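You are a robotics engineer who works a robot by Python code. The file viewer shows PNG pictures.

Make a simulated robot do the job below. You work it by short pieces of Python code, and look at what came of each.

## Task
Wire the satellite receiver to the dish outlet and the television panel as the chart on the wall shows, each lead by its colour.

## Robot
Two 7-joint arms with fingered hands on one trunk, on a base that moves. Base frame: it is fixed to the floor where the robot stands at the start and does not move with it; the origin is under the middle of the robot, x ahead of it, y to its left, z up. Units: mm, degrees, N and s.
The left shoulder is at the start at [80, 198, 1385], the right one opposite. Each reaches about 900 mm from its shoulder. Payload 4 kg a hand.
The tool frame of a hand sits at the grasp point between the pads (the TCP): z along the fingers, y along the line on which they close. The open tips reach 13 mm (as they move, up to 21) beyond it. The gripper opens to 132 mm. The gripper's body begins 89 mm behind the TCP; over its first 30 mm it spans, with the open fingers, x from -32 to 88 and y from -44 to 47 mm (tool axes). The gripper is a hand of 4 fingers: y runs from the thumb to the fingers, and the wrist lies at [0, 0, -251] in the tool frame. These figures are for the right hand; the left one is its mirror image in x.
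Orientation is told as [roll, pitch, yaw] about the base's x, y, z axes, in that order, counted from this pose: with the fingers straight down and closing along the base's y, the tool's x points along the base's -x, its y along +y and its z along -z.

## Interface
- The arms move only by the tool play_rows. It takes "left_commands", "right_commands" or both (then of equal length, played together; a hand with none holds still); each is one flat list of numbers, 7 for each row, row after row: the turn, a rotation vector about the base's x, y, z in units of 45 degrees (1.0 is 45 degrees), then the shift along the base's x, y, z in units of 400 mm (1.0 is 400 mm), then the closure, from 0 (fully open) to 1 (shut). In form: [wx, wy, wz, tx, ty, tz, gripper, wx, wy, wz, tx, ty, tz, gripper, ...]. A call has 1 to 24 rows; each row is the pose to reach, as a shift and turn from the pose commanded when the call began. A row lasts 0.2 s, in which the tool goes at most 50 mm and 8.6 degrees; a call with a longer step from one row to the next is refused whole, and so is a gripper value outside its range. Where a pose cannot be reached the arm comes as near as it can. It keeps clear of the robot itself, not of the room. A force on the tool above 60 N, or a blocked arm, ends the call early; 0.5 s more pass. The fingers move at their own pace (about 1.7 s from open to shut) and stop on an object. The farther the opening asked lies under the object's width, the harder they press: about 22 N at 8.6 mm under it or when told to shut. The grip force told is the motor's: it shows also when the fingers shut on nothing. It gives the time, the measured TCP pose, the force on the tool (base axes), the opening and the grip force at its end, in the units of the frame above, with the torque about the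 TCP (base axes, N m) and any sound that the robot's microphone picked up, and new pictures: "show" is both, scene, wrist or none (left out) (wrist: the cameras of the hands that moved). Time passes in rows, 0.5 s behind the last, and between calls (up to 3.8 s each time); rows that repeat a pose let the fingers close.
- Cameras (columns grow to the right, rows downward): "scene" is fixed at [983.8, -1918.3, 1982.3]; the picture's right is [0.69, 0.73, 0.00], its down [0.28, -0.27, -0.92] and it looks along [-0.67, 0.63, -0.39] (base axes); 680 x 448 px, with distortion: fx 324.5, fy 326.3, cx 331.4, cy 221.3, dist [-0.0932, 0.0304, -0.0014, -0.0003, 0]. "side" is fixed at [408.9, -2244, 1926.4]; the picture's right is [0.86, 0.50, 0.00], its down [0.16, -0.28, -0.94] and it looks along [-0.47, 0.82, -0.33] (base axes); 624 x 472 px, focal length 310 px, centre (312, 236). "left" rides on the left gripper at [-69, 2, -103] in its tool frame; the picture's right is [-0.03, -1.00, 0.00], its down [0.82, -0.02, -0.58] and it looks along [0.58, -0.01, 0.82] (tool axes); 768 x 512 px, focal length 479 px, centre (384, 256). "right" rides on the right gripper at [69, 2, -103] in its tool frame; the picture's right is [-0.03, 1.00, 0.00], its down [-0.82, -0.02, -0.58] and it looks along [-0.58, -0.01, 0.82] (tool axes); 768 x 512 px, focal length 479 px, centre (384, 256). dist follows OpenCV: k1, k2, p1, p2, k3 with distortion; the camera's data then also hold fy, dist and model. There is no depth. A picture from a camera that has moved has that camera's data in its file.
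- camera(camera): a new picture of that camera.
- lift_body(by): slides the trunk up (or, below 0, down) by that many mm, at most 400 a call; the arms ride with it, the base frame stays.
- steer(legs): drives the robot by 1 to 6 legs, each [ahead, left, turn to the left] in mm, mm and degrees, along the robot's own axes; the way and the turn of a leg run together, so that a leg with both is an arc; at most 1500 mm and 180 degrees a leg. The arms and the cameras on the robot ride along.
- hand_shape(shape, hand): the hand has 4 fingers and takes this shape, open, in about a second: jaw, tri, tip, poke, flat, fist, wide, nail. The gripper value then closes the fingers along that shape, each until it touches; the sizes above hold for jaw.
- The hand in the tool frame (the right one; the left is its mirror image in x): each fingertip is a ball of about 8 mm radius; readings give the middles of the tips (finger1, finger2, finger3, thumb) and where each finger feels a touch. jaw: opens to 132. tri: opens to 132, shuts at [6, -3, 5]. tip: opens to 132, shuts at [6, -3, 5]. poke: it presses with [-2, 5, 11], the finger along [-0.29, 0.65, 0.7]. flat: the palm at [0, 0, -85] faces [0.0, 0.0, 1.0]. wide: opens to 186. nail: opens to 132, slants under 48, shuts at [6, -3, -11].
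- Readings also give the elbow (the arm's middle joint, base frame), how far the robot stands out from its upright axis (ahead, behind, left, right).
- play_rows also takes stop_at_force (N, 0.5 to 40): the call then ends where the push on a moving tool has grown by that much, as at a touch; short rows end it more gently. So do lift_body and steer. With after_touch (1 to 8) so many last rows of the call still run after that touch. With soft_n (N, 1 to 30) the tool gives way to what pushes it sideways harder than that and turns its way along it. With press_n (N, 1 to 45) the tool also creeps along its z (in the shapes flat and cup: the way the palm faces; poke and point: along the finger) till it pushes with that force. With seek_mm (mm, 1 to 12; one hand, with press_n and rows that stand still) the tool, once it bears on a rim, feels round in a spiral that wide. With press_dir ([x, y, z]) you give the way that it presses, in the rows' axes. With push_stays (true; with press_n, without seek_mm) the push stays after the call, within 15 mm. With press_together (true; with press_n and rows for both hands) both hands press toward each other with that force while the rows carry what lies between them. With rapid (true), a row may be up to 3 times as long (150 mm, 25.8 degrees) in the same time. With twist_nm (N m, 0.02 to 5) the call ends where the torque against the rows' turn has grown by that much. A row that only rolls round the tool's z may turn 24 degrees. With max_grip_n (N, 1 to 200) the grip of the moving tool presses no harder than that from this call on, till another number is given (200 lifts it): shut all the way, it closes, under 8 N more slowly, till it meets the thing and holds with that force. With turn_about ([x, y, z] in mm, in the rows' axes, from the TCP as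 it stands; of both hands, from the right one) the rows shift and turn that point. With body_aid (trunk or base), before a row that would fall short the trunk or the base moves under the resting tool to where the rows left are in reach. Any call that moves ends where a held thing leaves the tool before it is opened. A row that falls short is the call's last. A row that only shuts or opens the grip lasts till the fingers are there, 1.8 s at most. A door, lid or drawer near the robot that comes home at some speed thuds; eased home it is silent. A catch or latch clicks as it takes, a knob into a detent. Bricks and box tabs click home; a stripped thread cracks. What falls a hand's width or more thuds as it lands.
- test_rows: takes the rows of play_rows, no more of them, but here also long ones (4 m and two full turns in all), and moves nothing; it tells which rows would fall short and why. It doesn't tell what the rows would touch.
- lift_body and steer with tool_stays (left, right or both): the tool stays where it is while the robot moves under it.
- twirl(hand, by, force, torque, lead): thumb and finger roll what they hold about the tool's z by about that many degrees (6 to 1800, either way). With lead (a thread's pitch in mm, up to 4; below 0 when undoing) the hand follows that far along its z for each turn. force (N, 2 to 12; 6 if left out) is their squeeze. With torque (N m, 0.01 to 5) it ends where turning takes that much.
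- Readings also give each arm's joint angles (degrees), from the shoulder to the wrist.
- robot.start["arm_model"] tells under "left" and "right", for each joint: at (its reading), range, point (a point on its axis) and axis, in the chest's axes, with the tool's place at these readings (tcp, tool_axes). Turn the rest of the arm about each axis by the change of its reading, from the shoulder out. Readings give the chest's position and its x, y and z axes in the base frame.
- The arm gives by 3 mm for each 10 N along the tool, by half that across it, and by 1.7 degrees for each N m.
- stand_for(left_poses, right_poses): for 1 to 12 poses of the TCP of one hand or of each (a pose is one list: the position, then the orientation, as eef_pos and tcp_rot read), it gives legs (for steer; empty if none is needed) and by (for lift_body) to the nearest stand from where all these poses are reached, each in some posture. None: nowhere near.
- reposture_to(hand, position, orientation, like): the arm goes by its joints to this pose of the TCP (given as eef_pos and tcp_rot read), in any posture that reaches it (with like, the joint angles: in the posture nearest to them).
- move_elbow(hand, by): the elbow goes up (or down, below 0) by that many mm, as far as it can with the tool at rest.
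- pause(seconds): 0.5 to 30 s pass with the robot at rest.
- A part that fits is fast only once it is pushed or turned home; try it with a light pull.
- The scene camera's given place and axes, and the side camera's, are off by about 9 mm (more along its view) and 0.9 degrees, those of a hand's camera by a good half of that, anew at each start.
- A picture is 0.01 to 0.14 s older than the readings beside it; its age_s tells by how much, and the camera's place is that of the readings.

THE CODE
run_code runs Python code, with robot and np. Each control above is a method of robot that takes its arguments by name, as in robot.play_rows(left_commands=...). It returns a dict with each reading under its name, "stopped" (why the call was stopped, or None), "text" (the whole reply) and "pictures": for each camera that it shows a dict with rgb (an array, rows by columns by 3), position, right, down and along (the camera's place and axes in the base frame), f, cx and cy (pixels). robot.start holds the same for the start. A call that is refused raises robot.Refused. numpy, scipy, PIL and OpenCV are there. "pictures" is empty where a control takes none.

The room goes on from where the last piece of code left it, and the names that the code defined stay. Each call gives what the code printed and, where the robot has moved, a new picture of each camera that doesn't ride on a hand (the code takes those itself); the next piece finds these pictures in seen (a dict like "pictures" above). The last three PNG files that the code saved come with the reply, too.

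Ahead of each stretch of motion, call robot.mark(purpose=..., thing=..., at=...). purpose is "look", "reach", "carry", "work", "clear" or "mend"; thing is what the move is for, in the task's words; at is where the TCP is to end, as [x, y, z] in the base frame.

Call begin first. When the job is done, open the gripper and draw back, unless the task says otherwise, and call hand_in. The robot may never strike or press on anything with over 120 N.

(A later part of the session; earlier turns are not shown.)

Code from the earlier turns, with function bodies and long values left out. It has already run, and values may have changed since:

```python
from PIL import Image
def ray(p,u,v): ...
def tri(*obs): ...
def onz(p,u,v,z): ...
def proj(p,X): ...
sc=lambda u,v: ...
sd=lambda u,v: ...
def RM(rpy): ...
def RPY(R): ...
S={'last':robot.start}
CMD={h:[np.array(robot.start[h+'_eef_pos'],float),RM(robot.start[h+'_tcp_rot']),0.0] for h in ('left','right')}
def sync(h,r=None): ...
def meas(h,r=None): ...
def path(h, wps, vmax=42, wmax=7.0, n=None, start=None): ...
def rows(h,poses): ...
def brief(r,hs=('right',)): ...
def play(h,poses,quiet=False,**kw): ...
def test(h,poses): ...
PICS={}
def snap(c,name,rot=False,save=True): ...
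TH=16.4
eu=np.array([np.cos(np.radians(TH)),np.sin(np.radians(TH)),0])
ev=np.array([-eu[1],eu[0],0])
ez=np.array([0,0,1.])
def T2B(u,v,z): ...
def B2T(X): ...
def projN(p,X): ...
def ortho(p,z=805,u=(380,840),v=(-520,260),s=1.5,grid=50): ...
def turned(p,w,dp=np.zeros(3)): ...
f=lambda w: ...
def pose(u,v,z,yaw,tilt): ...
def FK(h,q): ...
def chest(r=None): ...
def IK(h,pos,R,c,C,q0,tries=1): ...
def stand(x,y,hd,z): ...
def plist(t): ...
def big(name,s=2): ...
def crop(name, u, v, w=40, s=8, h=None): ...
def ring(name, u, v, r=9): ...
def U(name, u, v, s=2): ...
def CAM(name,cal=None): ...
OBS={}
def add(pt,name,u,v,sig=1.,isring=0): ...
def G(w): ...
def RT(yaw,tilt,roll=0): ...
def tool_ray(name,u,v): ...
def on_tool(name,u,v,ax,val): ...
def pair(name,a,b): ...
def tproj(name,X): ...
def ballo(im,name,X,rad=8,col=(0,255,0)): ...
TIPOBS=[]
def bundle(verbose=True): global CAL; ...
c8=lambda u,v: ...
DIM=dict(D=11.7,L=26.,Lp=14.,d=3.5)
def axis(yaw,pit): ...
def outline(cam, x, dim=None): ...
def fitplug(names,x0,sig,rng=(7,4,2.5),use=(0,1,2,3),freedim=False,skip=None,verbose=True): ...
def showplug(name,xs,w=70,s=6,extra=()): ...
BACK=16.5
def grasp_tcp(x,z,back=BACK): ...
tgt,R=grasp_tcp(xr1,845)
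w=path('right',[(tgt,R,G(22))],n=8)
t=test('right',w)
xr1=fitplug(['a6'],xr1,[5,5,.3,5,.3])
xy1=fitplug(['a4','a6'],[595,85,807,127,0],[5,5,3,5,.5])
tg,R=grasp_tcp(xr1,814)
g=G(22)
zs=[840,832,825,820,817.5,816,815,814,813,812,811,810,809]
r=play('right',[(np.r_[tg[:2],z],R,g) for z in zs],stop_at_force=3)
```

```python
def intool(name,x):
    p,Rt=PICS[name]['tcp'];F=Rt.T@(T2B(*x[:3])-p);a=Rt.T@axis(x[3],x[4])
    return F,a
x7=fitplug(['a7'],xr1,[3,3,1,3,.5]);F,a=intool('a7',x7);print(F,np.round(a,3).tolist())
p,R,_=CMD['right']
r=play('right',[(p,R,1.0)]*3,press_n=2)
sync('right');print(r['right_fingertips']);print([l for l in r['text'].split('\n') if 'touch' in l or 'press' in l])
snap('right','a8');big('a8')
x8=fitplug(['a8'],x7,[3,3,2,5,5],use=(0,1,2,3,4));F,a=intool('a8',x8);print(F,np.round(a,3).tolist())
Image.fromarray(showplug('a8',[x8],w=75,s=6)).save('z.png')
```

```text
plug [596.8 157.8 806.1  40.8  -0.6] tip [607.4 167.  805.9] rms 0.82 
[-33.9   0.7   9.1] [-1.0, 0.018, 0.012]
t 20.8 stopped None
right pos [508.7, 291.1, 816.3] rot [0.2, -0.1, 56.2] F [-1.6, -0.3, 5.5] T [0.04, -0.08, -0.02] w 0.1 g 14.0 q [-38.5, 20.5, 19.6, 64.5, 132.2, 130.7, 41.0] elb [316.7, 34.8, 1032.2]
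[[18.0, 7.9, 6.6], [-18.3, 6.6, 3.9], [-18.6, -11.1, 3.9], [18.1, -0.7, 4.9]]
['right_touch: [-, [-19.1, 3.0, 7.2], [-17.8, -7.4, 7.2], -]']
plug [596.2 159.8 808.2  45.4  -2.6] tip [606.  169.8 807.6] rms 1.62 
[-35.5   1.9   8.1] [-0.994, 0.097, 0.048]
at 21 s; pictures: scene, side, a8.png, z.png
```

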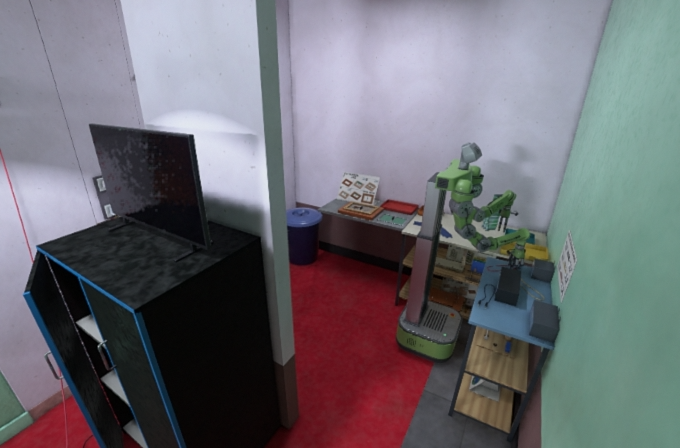

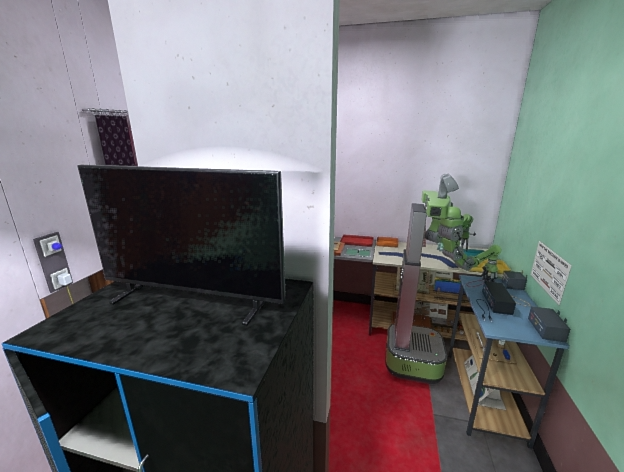

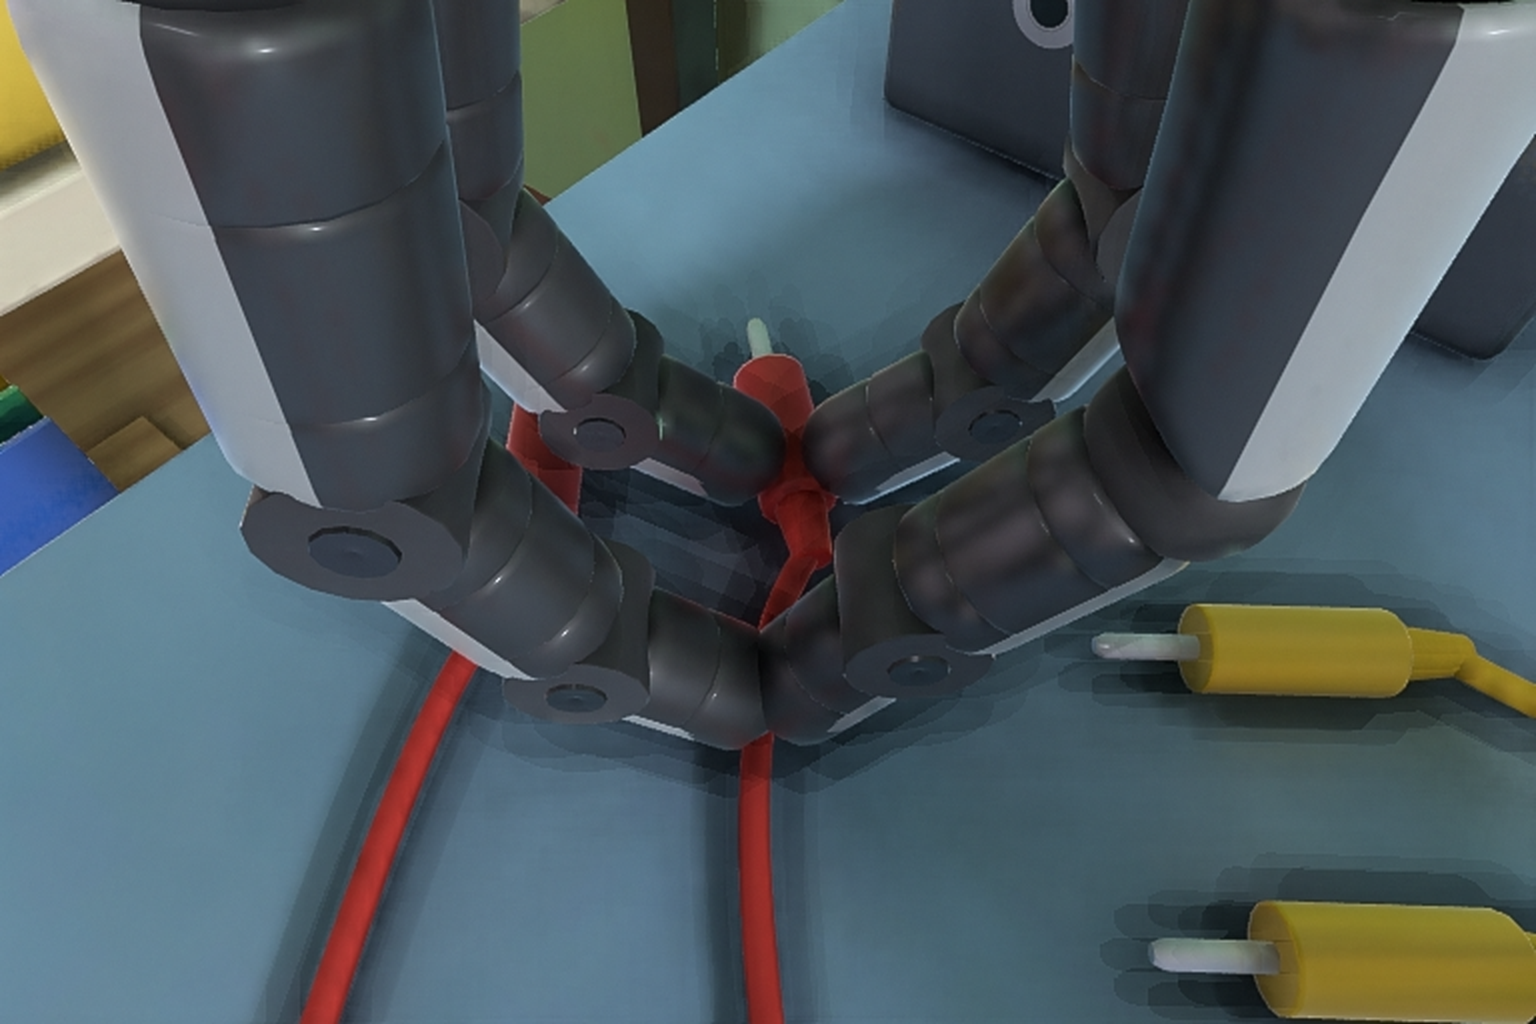

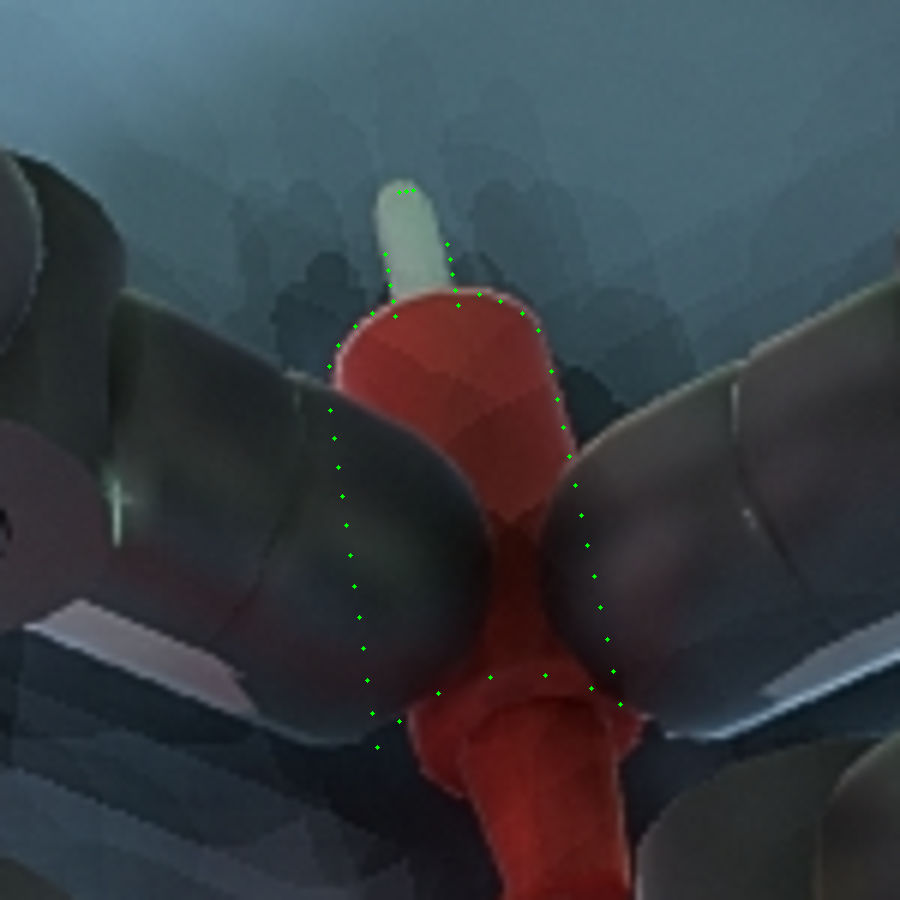

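```python
def touch(r): 
    print('tips',r['right_fingertips'],[l for l in r['text'].split('\n') if 'touch' in l or 'press' in l or 'mean' in l or 'sound' in l or 'heard' in l])
robot.mark(purpose='mend',thing='red lead',at=[509.5,291,813])
p,R,_=CMD['right']
r=play('right',[(p,R,G(20))]);touch(r)
sync('right');p,R,_=CMD['right']
r=play('right',[(p,R,G(20))]*6,press_n=4);touch(r);sync('right')
snap('right','a9');big('a9')
x9=fitplug(['a9'],[596.5,158,806.3,45,0],[3,3,1,5,.5],use=(0,1,2,3,4));F,a=intool('a9',x9);print(F,np.round(a,3).tolist())
```

```text
t 22.0 stopped None
right pos [508.4, 290.5, 813.9] rot [0.1, -0.1, 56.2] F [0.1, -0.4, -0.2] T [-0.01, -0.02, -0.01] w 20.7 g 0.0 q [-38.6, 20.3, 19.5, 64.6, 132.3, 130.4, 41.2] elb [316.9, 34.1, 1030.3]
tips [[18.3, 18.3, 4.6], [-18.1, 19.1, 4.8], [-18.1, -18.1, 5.3], [17.2, -17.8, 5.4]] ['left_mean force: [-0.1, -0.03, 0.19]', 'right_mean force: [-0.11, -0.07, 1.77]']
t 23.5 stopped None
right pos [509.7, 291.5, 815.7] rot [0.2, -0.2, 56.2] F [-0.4, 0.7, 3.2] T [-0.02, -0.01, 0.0] w 20.8 g 0.1 q [-38.5, 20.4, 19.3, 64.5, 132.6, 130.1, 41.4] elb [316.9, 34.1, 1030.3]
tips [[18.3, 18.3, 4.6], [-18.3, 17.6, 4.7], [-18.1, -18.1, 5.3], [17.2, -17.8, 5.4]] ['left_mean force: [0.07, -0.01, 0.07]', 'right_mean force: [-0.05, 0.14, 3.33]', 'right_touch: [[19.0, 16.5, 14.2], [-17.7, 17.6, 14.0], [-18.2, -16.1, 13.8], [18.8, -19.8, 14.0]]']
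plug [598.  158.8 806.4  48.8   0.2] tip [607.2 169.3 806.4] rms 1.31 
[-35.2   0.6   9.4] [-0.988, 0.156, 0.0]
at 24 s; pictures: scene, side, a9.png
```

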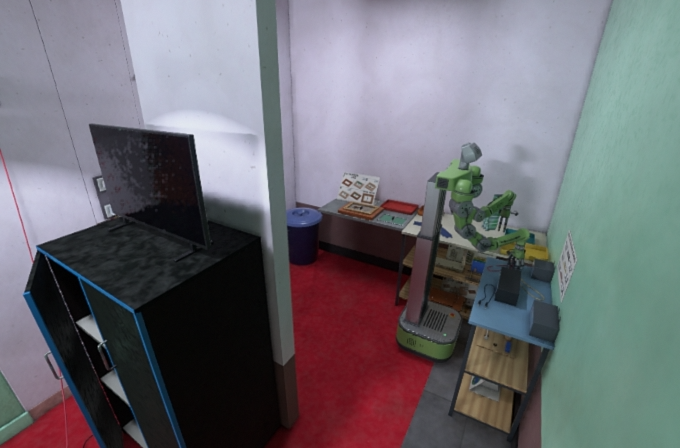

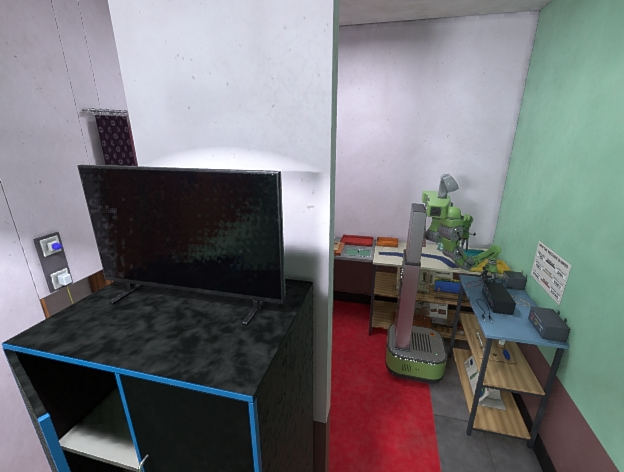

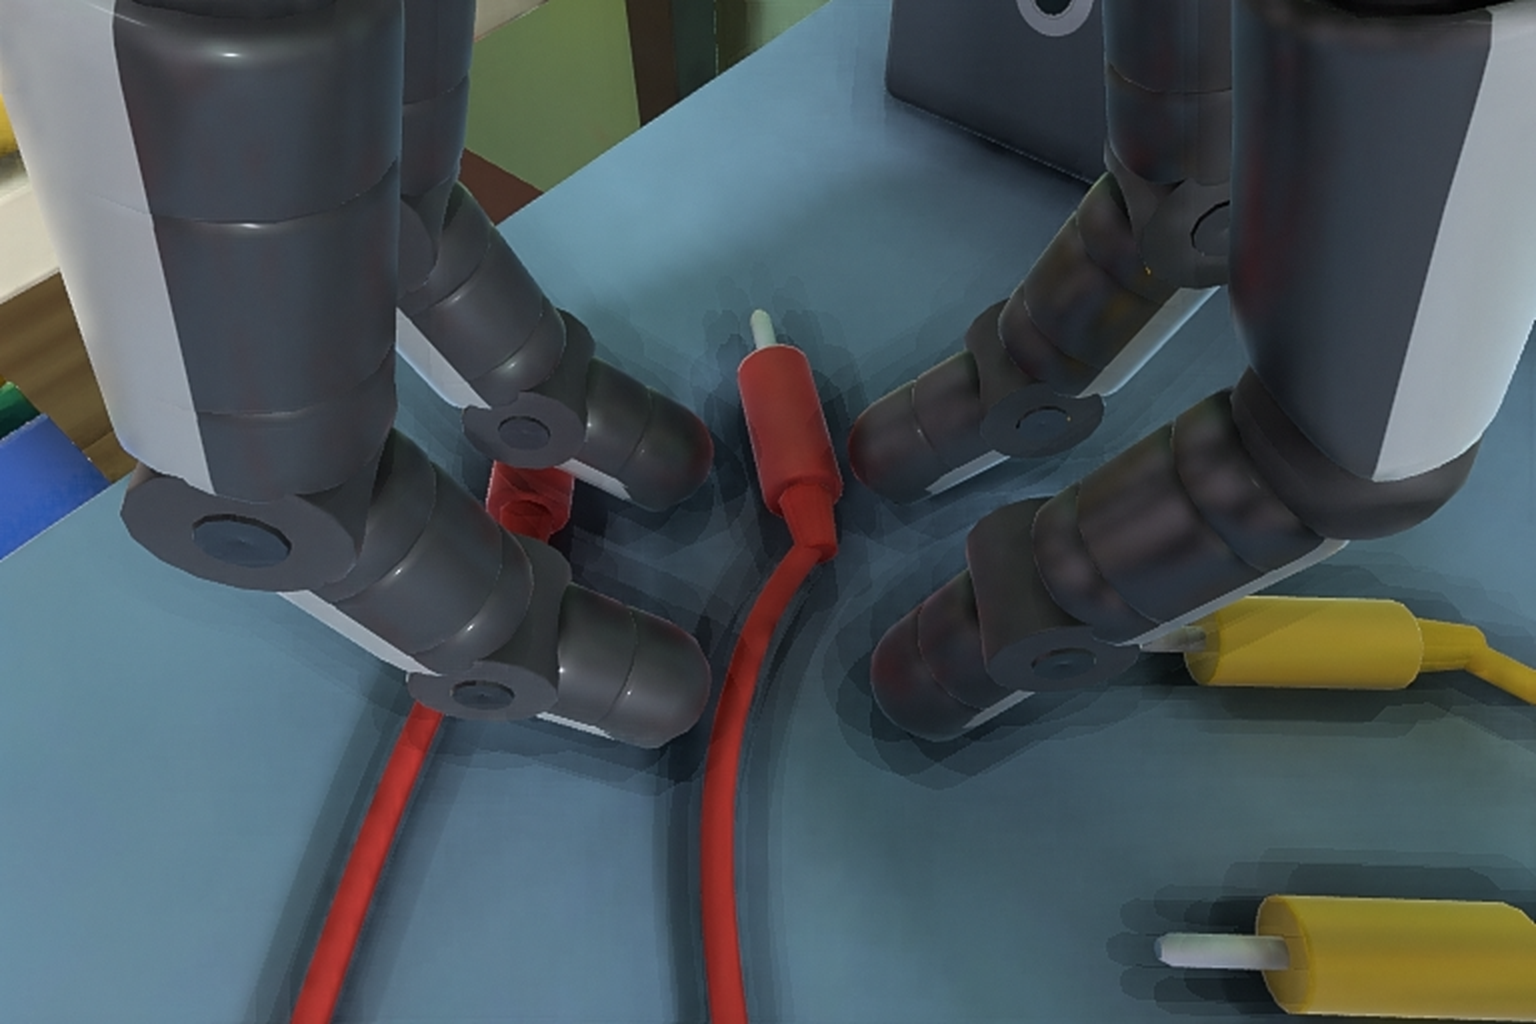

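```python
p,R,_=CMD['right']
r=play('right',[(p,R,1.0)]*3,press_n=3,max_grip_n=6);touch(r);sync('right')
snap('right','a10');big('a10')
```

```text
t 24.6 stopped None
right pos [507.4, 291.8, 814.1] rot [0.2, -0.1, 56.1] F [-1.6, -0.5, 7.2] T [-0.1, 0.14, -0.02] w 0.0 g 0.1 q [-38.6, 20.4, 19.4, 64.6, 132.6, 130.2, 41.4] elb [316.9, 34.1, 1030.3]
tips [[17.4, 8.6, 5.4], [-18.1, 12.7, 5.6], [-17.7, -14.0, 6.5], [19.0, -6.5, 6.0]] ['left_mean force: [0.15, 0.07, 0.01]', 'right_mean force: [-0.29, -0.21, 4.17]', 'right_touch: [[19.2, 7.0, 14.5], -, [-16.6, -7.0, 7.8], [19.9, -7.1, 14.6]]']
at 25 s; pictures: scene, side, a10.png
```

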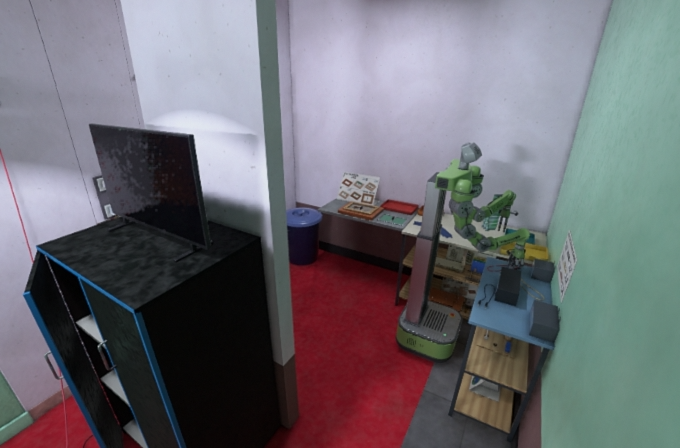

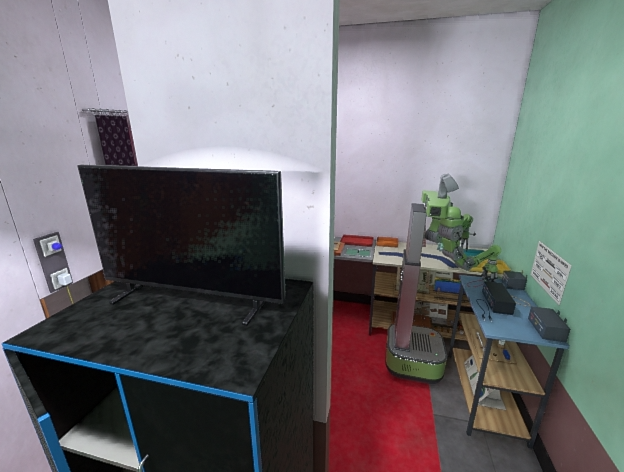

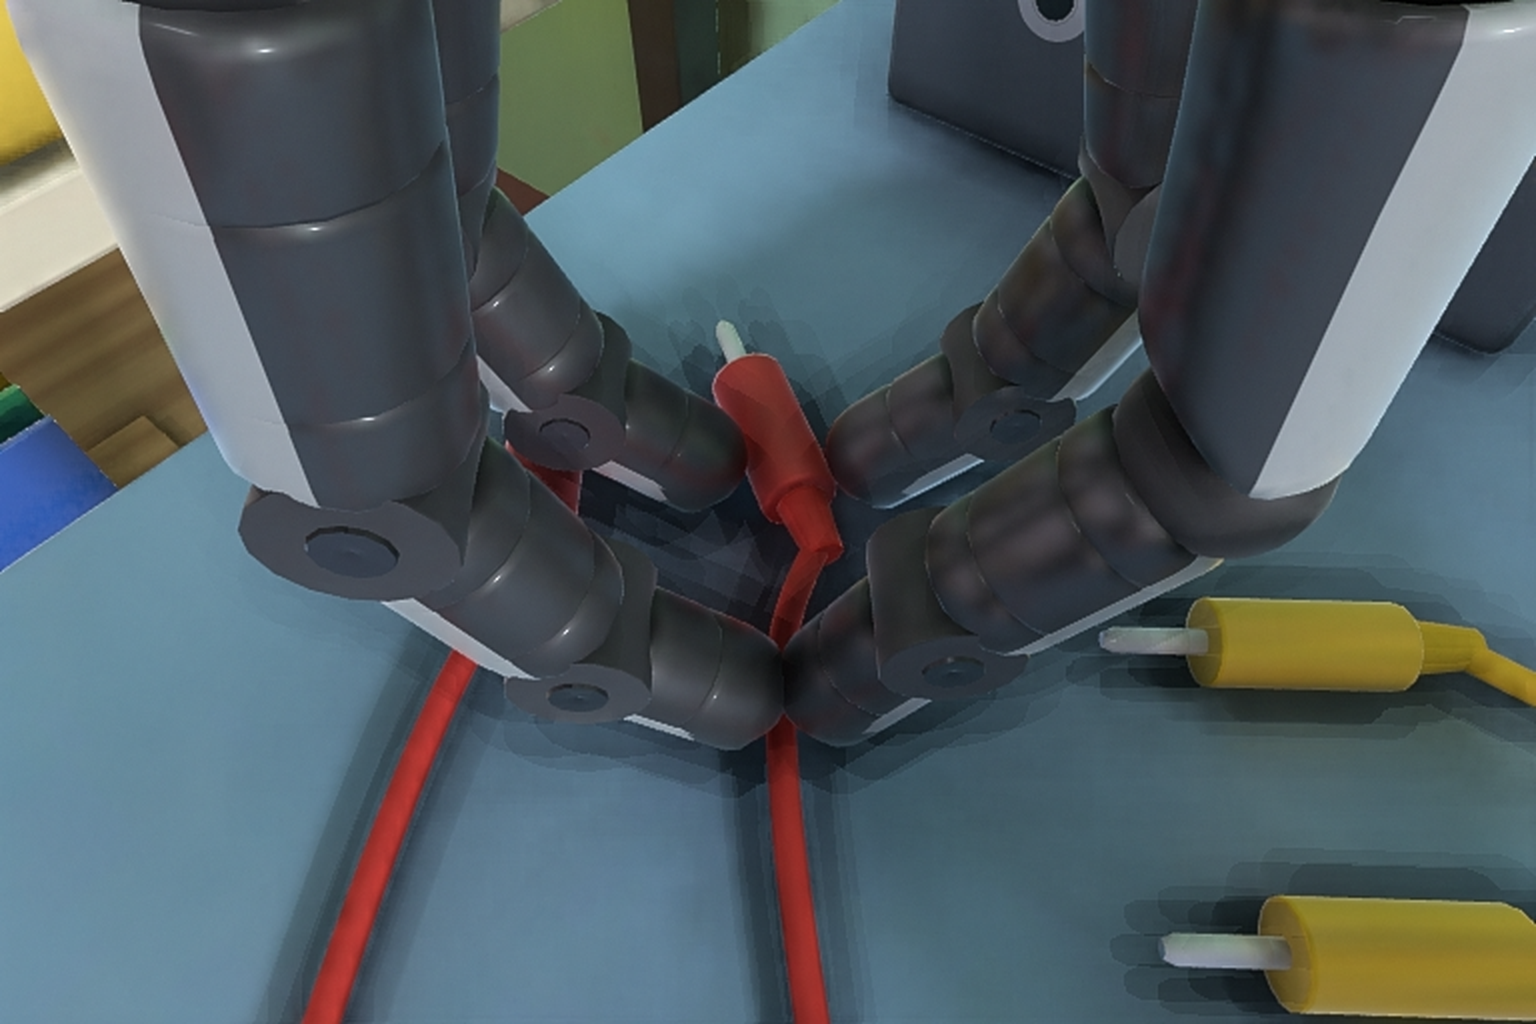

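```python
r=robot.camera(camera='right');print(r.keys());print(r['text'])
snap('right','a11');big('a11')
```

```text
dict_keys(['stopped', 'text', 'taken', 'pictures'])
taken
at 25 s; pictures: a11.png
```

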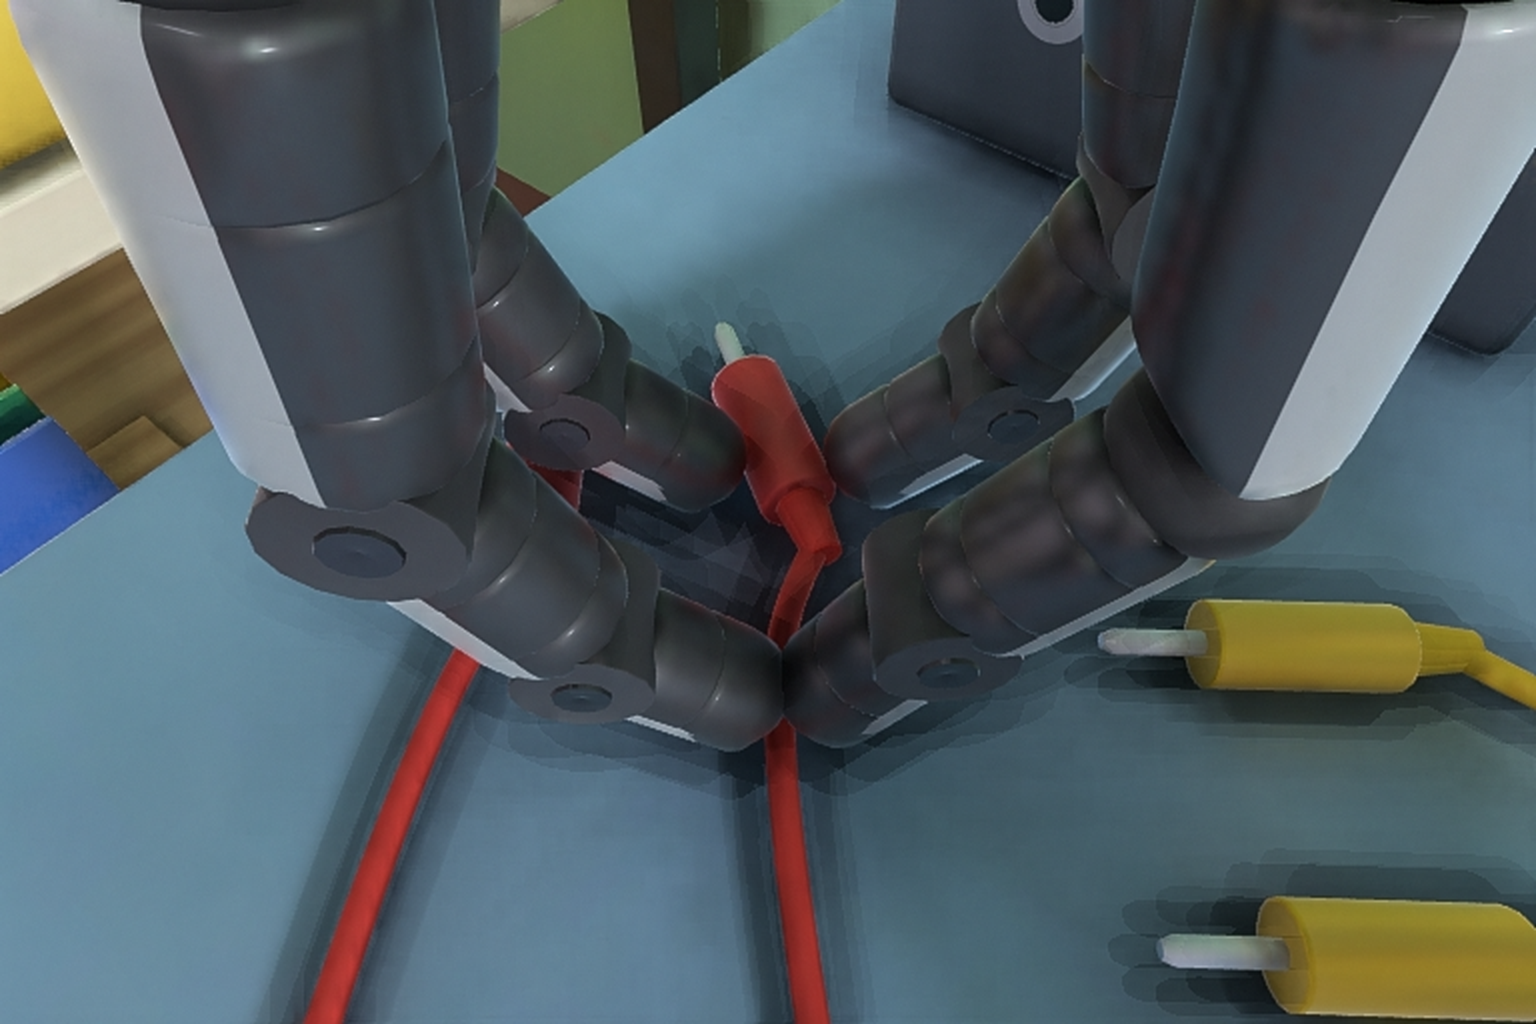

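```python
p,R,_=CMD['right']
r=play('right',[(p+ez*d,R,1.0) for d in (0,0,0,1,4,8)],max_grip_n=8);touch(r);sync('right')
snap('right','a12');big('a12')
```

```text
t 26.4 stopped None
right pos [509.4, 291.3, 820.3] rot [0.1, 0.0, 56.1] F [-0.6, -0.3, 0.1] T [0.01, 0.03, 0.0] w 0.0 g 5.1 q [-38.6, 20.1, 20.3, 64.8, 131.5, 131.7, 40.4] elb [317.7, 32.4, 1034.4]
tips [[17.4, 8.6, 5.4], [-17.5, 9.1, 5.3], [-18.2, -11.4, 5.0], [18.4, -5.1, 6.2]] ['right_touch: [-, [-19.9, 4.9, 7.9], [-17.4, -7.3, 8.2], -]']
at 26 s; pictures: scene, side, a12.png
```

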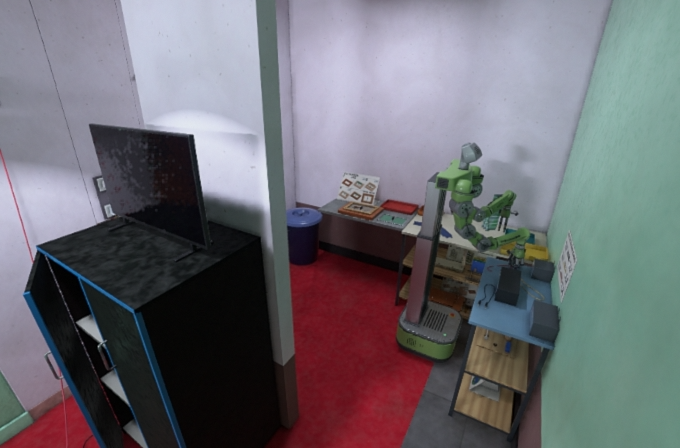

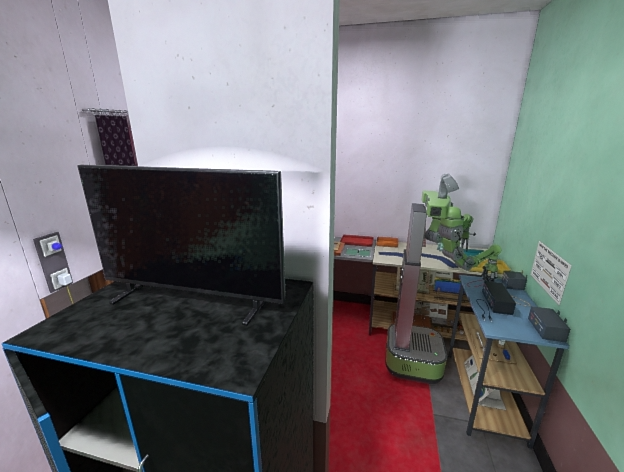

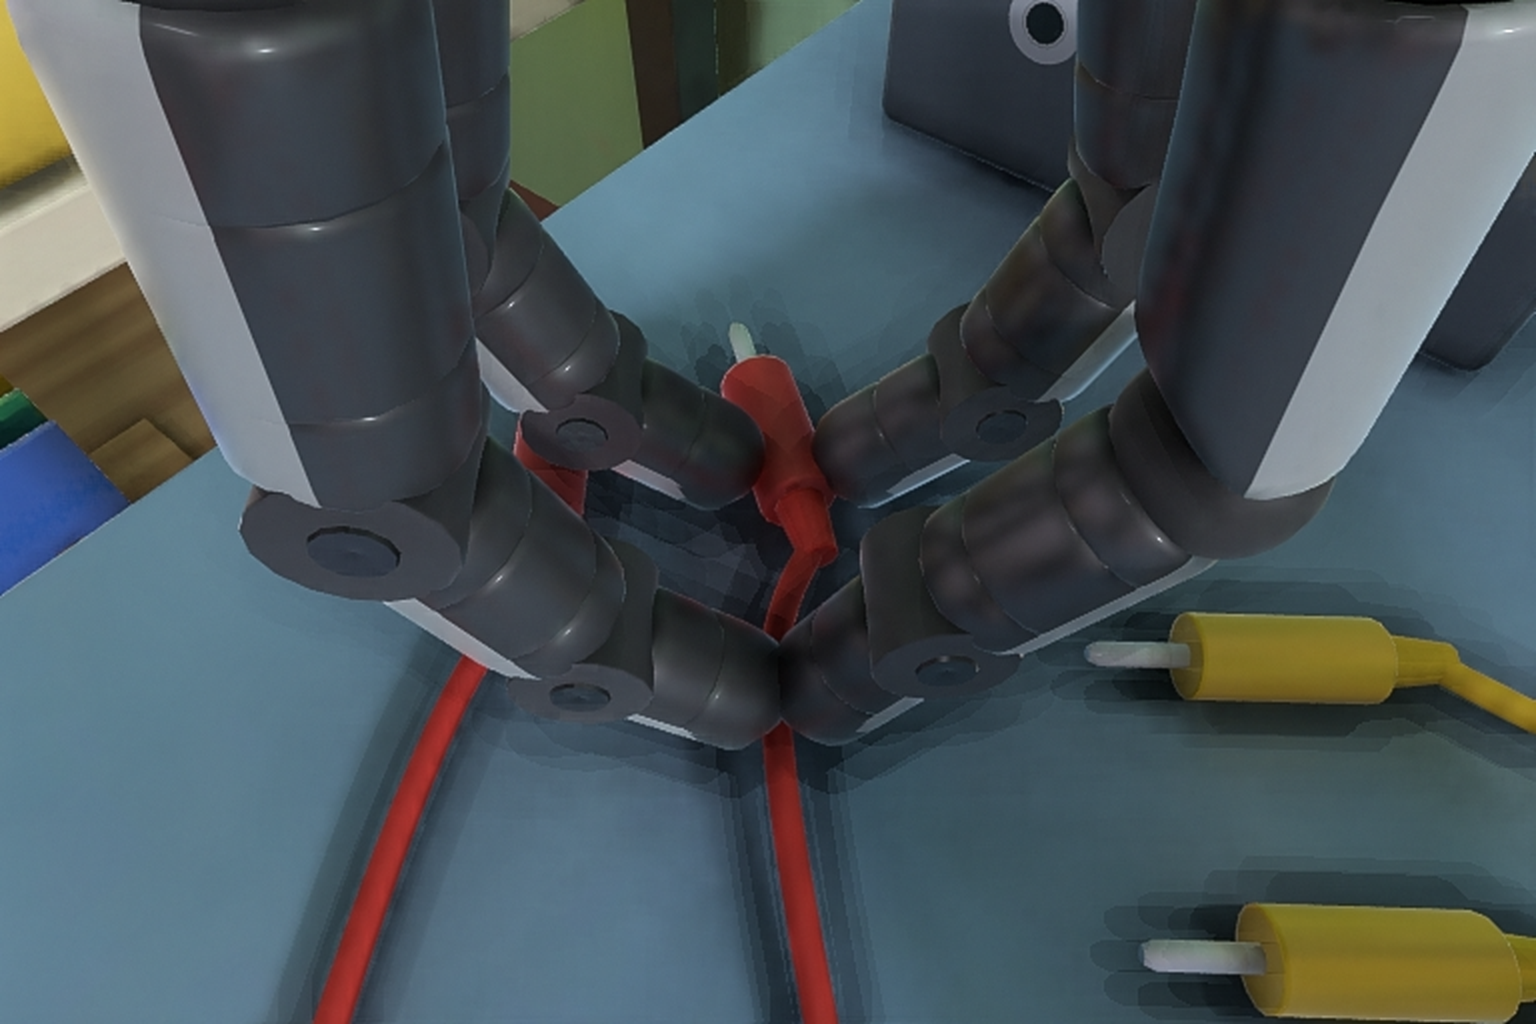

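```python
def onu(p,u_,v_,U0):
    o,d=ray(p,u_,v_);return o+d*(U0-o@eu)/(d@eu)
for k,uv in [('rD',(621,881)),('rL',(773,902)),('rV',(958,926)),('rS',(1125,949))]:
    add(k,'a2',*uv,isring=13);print(k,B2T(onu(*U('a2',*OBS[k]['a2'][:2]),488.5)))
add('tvV','a1',971,766,isring=9);print('tvV',B2T(onu(*U('a1',*OBS['tvV']['a1'][:2]),682)))
def occl(name,tips=None):
    tips=np.array(tips or S['last']['right_fingertips'],float);p,Rt=PICS[name]['tcp'];o=Rt.T@(CAM(name)['position']-p)
    segs=[]
    for t in tips[1:3]:
        sg=np.sign(t[1]);segs+=[t+np.array([0,sg*15,-16])*k for k in (0,.3,.6,1)]
    def skip(Ps,pt,x):
        Q=(Ps-p)@Rt;d=Q-o;d/=np.linalg.norm(d,axis=1)[:,None];m=np.zeros(len(Ps),bool)
        for c in segs: m|=np.linalg.norm(np.cross(d,c-o),axis=1)<9.2
        return m
    return skip
INH={}
def inhand(name,prev,sig=(2,2,1,8,6),show=True):
    # prev: (F,a) in the tool frame
    p,Rt=PICS[name]['tcp'];Fb=p+Rt@prev[0];ab=Rt@prev[1]
    x0=np.r_[B2T(Fb),np.degrees(np.arctan2(ab[1],ab[0]))-TH,np.degrees(np.arcsin(ab[2]))]
    x=fitplug([name],x0,sig,rng=(9,6,4,2.5),use=(0,1,2,3,4),skip=occl(name))
    F,a=intool(name,x);INH[name]=(F,a,x)
    print('in hand F',F,'yaw',round(np.degrees(np.arctan2(a[1],-a[0])),1),'pitch up',round(-np.degrees(np.arcsin(a[2])),1),'tip',F+a*14,'at pinch',F+a*((-18-F[0])/a[0]))
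    return F,a
ih=inhand('a12',(np.array([-34.5,2.5,8.5]),np.array([-.974,.225,0])))
Image.fromarray(showplug('a12',[INH['a12'][2]],w=75,s=6)).save('z.png')
wp=[(T2B(558,125,850),RT(38,0),1),(T2B(470,40,880),RT(20,0),1),(T2B(420,-110,880),RT(3,0),1),(T2B(415,-267,858),RT(0,0),1)]
w=path('right',wp,vmax=32);print(len(w));test('right',w)
```

```text
rD a2 621.3 880.3 [10.9 18.6]
rD [488.5 -71.8 830.9]
rL a2 773.3 901.0 [11.  18.9]
rL [ 488.5 -132.2  830. ]
rV a2 958.5 926.1 [12.  20.5]
rV [ 488.5 -202.8  829.1]
rS a2 1125.4 948.8 [11.9 21.5]
rS [ 488.5 -263.9  828.3]
tvV a1 971.3 766.7 [10.8 13.4]
tvV [ 682.  -433.7  832.4]
plug [592.7 159.8 810.9  53.8  -0.5] tip [601.  171.1 810.8] rms 1.68 
in hand F [-32.2   4.6   9.4] yaw 14.1 pitch up -0.5 tip [-45.8   8.    9.5] at pinch [-18.    1.1   9.3]
17
right hand would fall short: row 15, 16, 17 (row 15: the arm would meet the robot's body; short by 31.0 mm and 1.0 degrees; another posture of the arm reaches the last pose; with body_aid the robot looks for a place from which the rows are in reach)
right fingertips at the last pose, as now bent (base frame): [[453.0, -137.0, 852.0], [487.0, -125.0, 853.0], [494.0, -146.0, 853.0], [457.0, -150.0, 852.0]]
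at 26 s; pictures: scene, side, z.png
```

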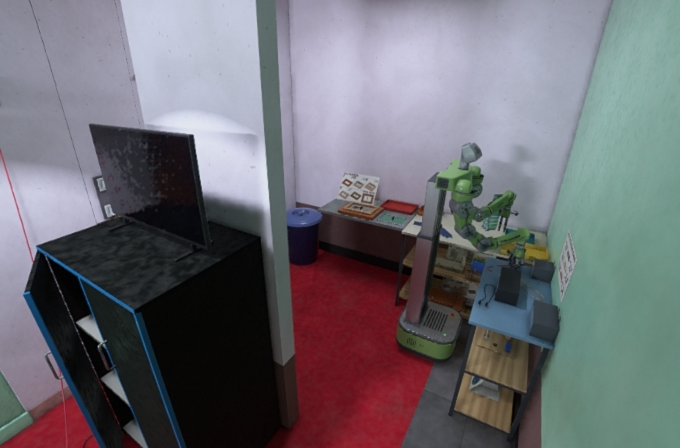

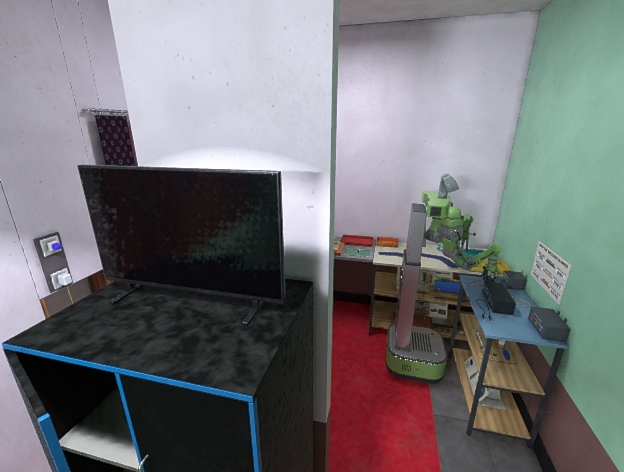

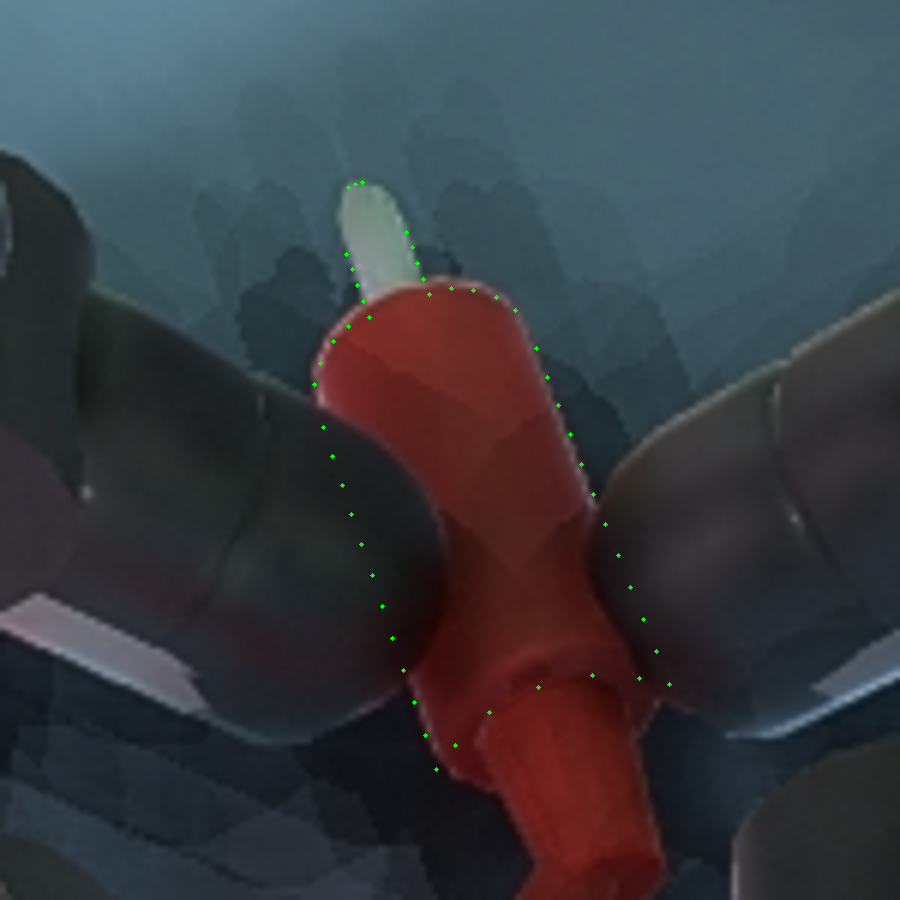

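```python
def tq(wp,dz=0,du=0):
    w=[(np.array(p)-ez*dz+eu*du,R,g) for p,R,g in wp]
    r=robot.test_rows(right_commands=rows('right',w));return r['text'].split('\n')[0][:170]
base=[(T2B(558,125,850),RT(38,0),1),(T2B(470,40,870),RT(20,0),1),(T2B(425,-110,865),RT(3,0),1)]
for dz in (0,40,70,100):
    print('trunk +',dz)
    for nm,wp in [('rS',base+[(T2B(420,-264,845),RT(0,0),1),(T2B(425,-264,837),RT(0,0),1),(T2B(455,-264,837),RT(0,0),1),(T2B(440,-264,930),RT(0,0),1)]),
                  ('rV',base+[(T2B(420,-203,845),RT(0,0),1),(T2B(425,-203,837),RT(0,0),1),(T2B(440,-203,930),RT(0,0),1)]),
                  ('tvV',[(T2B(560,-100,950),RT(0,0),1),(T2B(600,-434,880),RT(0,0),1),(T2B(650,-434,838),RT(0,0),1)]),
                  ('oD',[(T2B(650,161,842),RT(0,0),1)]),
                  ('y1',[(T2B(615,58,880),RT(127,0),1),(T2B(615,58,814),RT(127,0),1)]),
                  ('blk',base+[(T2B(430,-350,900),RT(-90,0),1),(T2B(412,-360,814),RT(-90,0),1)])]:
        print('  ',nm,tq(wp,dz))
```

```text
trunk + 0
   rS right hand would fall short: row 7 (row 7: the arm would meet the robot's body; short by 46.0 mm and 0.0 degrees; the last pose is in reach with the trunk moved by 50.0 m
   rV right hand would fall short: row 6 (row 6: the arm would meet the robot's body; short by 21.0 mm and 0.0 degrees; the last pose is in reach with the trunk moved by 50.0 m
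   tvV every row is in reach
   oD every row is in reach
   y1 every row is in reach
   blk right hand would fall short: row 4, 5 (row 4: the arm would meet the robot's body; short by 147.0 mm and 57.0 degrees; another posture of the arm reaches the last pose; w
trunk + 40
   rS right hand would fall short: row 7 (row 7: the arm would meet the robot's body; short by 12.0 mm and 0.0 degrees; the last pose is in reach with the trunk moved by 50.0 m
   rV every row is in reach
   tvV every row is in reach
   oD every row is in reach
   y1 every row is in reach
   blk every row is in reach
trunk + 70
   rS every row is in reach
   rV every row is in reach
   tvV every row is in reach
   oD every row is in reach
   y1 every row is in reach
   blk every row is in reach
trunk + 100
   rS every row is in reach
   rV every row is in reach
   tvV every row is in reach
   oD right hand would fall short: row 1 (row 1: the arm is stretched; short by 16.0 mm and 5.0 degrees; the last pose is in reach with the trunk moved by -50.0 mm; with body_a
   y1 every row is in reach
   blk every row is in reach
at 26 s; pictures: scene, side
```

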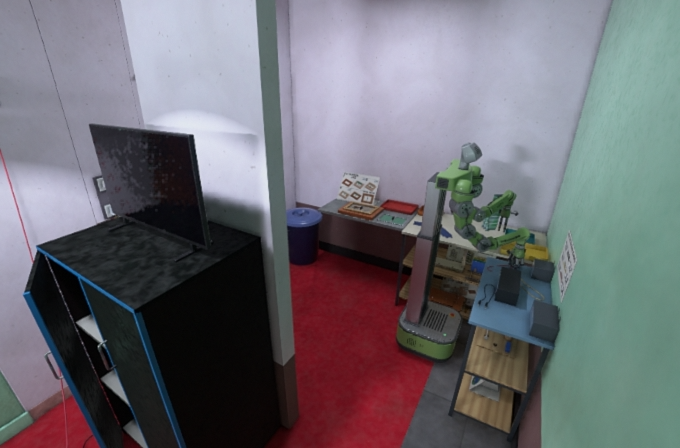

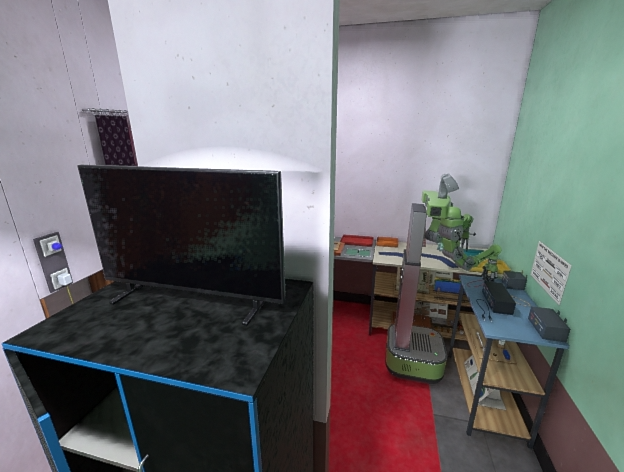

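```python
robot.mark(purpose='mend',thing='red lead',at=[513,287,815])
p,R,_=CMD['right']
x=INH['a12'][2].copy();x[:2]+=axis(x[3],0)@np.array([eu,ev]).T*0.8
tg,R2=grasp_tcp(x,816.5,back=17)
w=[(np.r_[p[:2],817],R,1),(np.r_[p[:2],815.5],R,1),(np.r_[p[:2],815.5],R,G(19))]
w+=path('right',[(tg,R2,G(19))],n=4,start=w[-1])
r=play('right',w);touch(r);sync('right')
snap('right','a13');big('a13')
x13=fitplug(['a13'],np.r_[x[:2],806.5,x[3],0],[3,3,.7,5,.5]);F,a=intool('a13',x13);print(F,np.round(a,3).tolist())
```

```text
t 28.8 stopped None
right pos [512.3, 287.2, 816.0] rot [0.1, 0.3, 70.4] F [0.3, 0.5, -0.5] T [0.02, -0.05, 0.03] w 20.7 g 0.1 q [-38.1, 19.6, 21.4, 63.4, 132.0, 130.7, 26.3] elb [318.4, 37.5, 1032.2]
tips [[17.7, 17.5, 4.6], [-18.3, 17.7, 5.5], [-17.9, -18.0, 4.7], [18.5, -17.9, 5.1]] []
plug [595.3 160.7 806.5  58.   -0.3] tip [602.7 172.6 806.4] rms 0.8 
[-37.6  -0.9   9.3] [-0.998, 0.069, 0.0]
at 29 s; pictures: scene, side, a13.png
```

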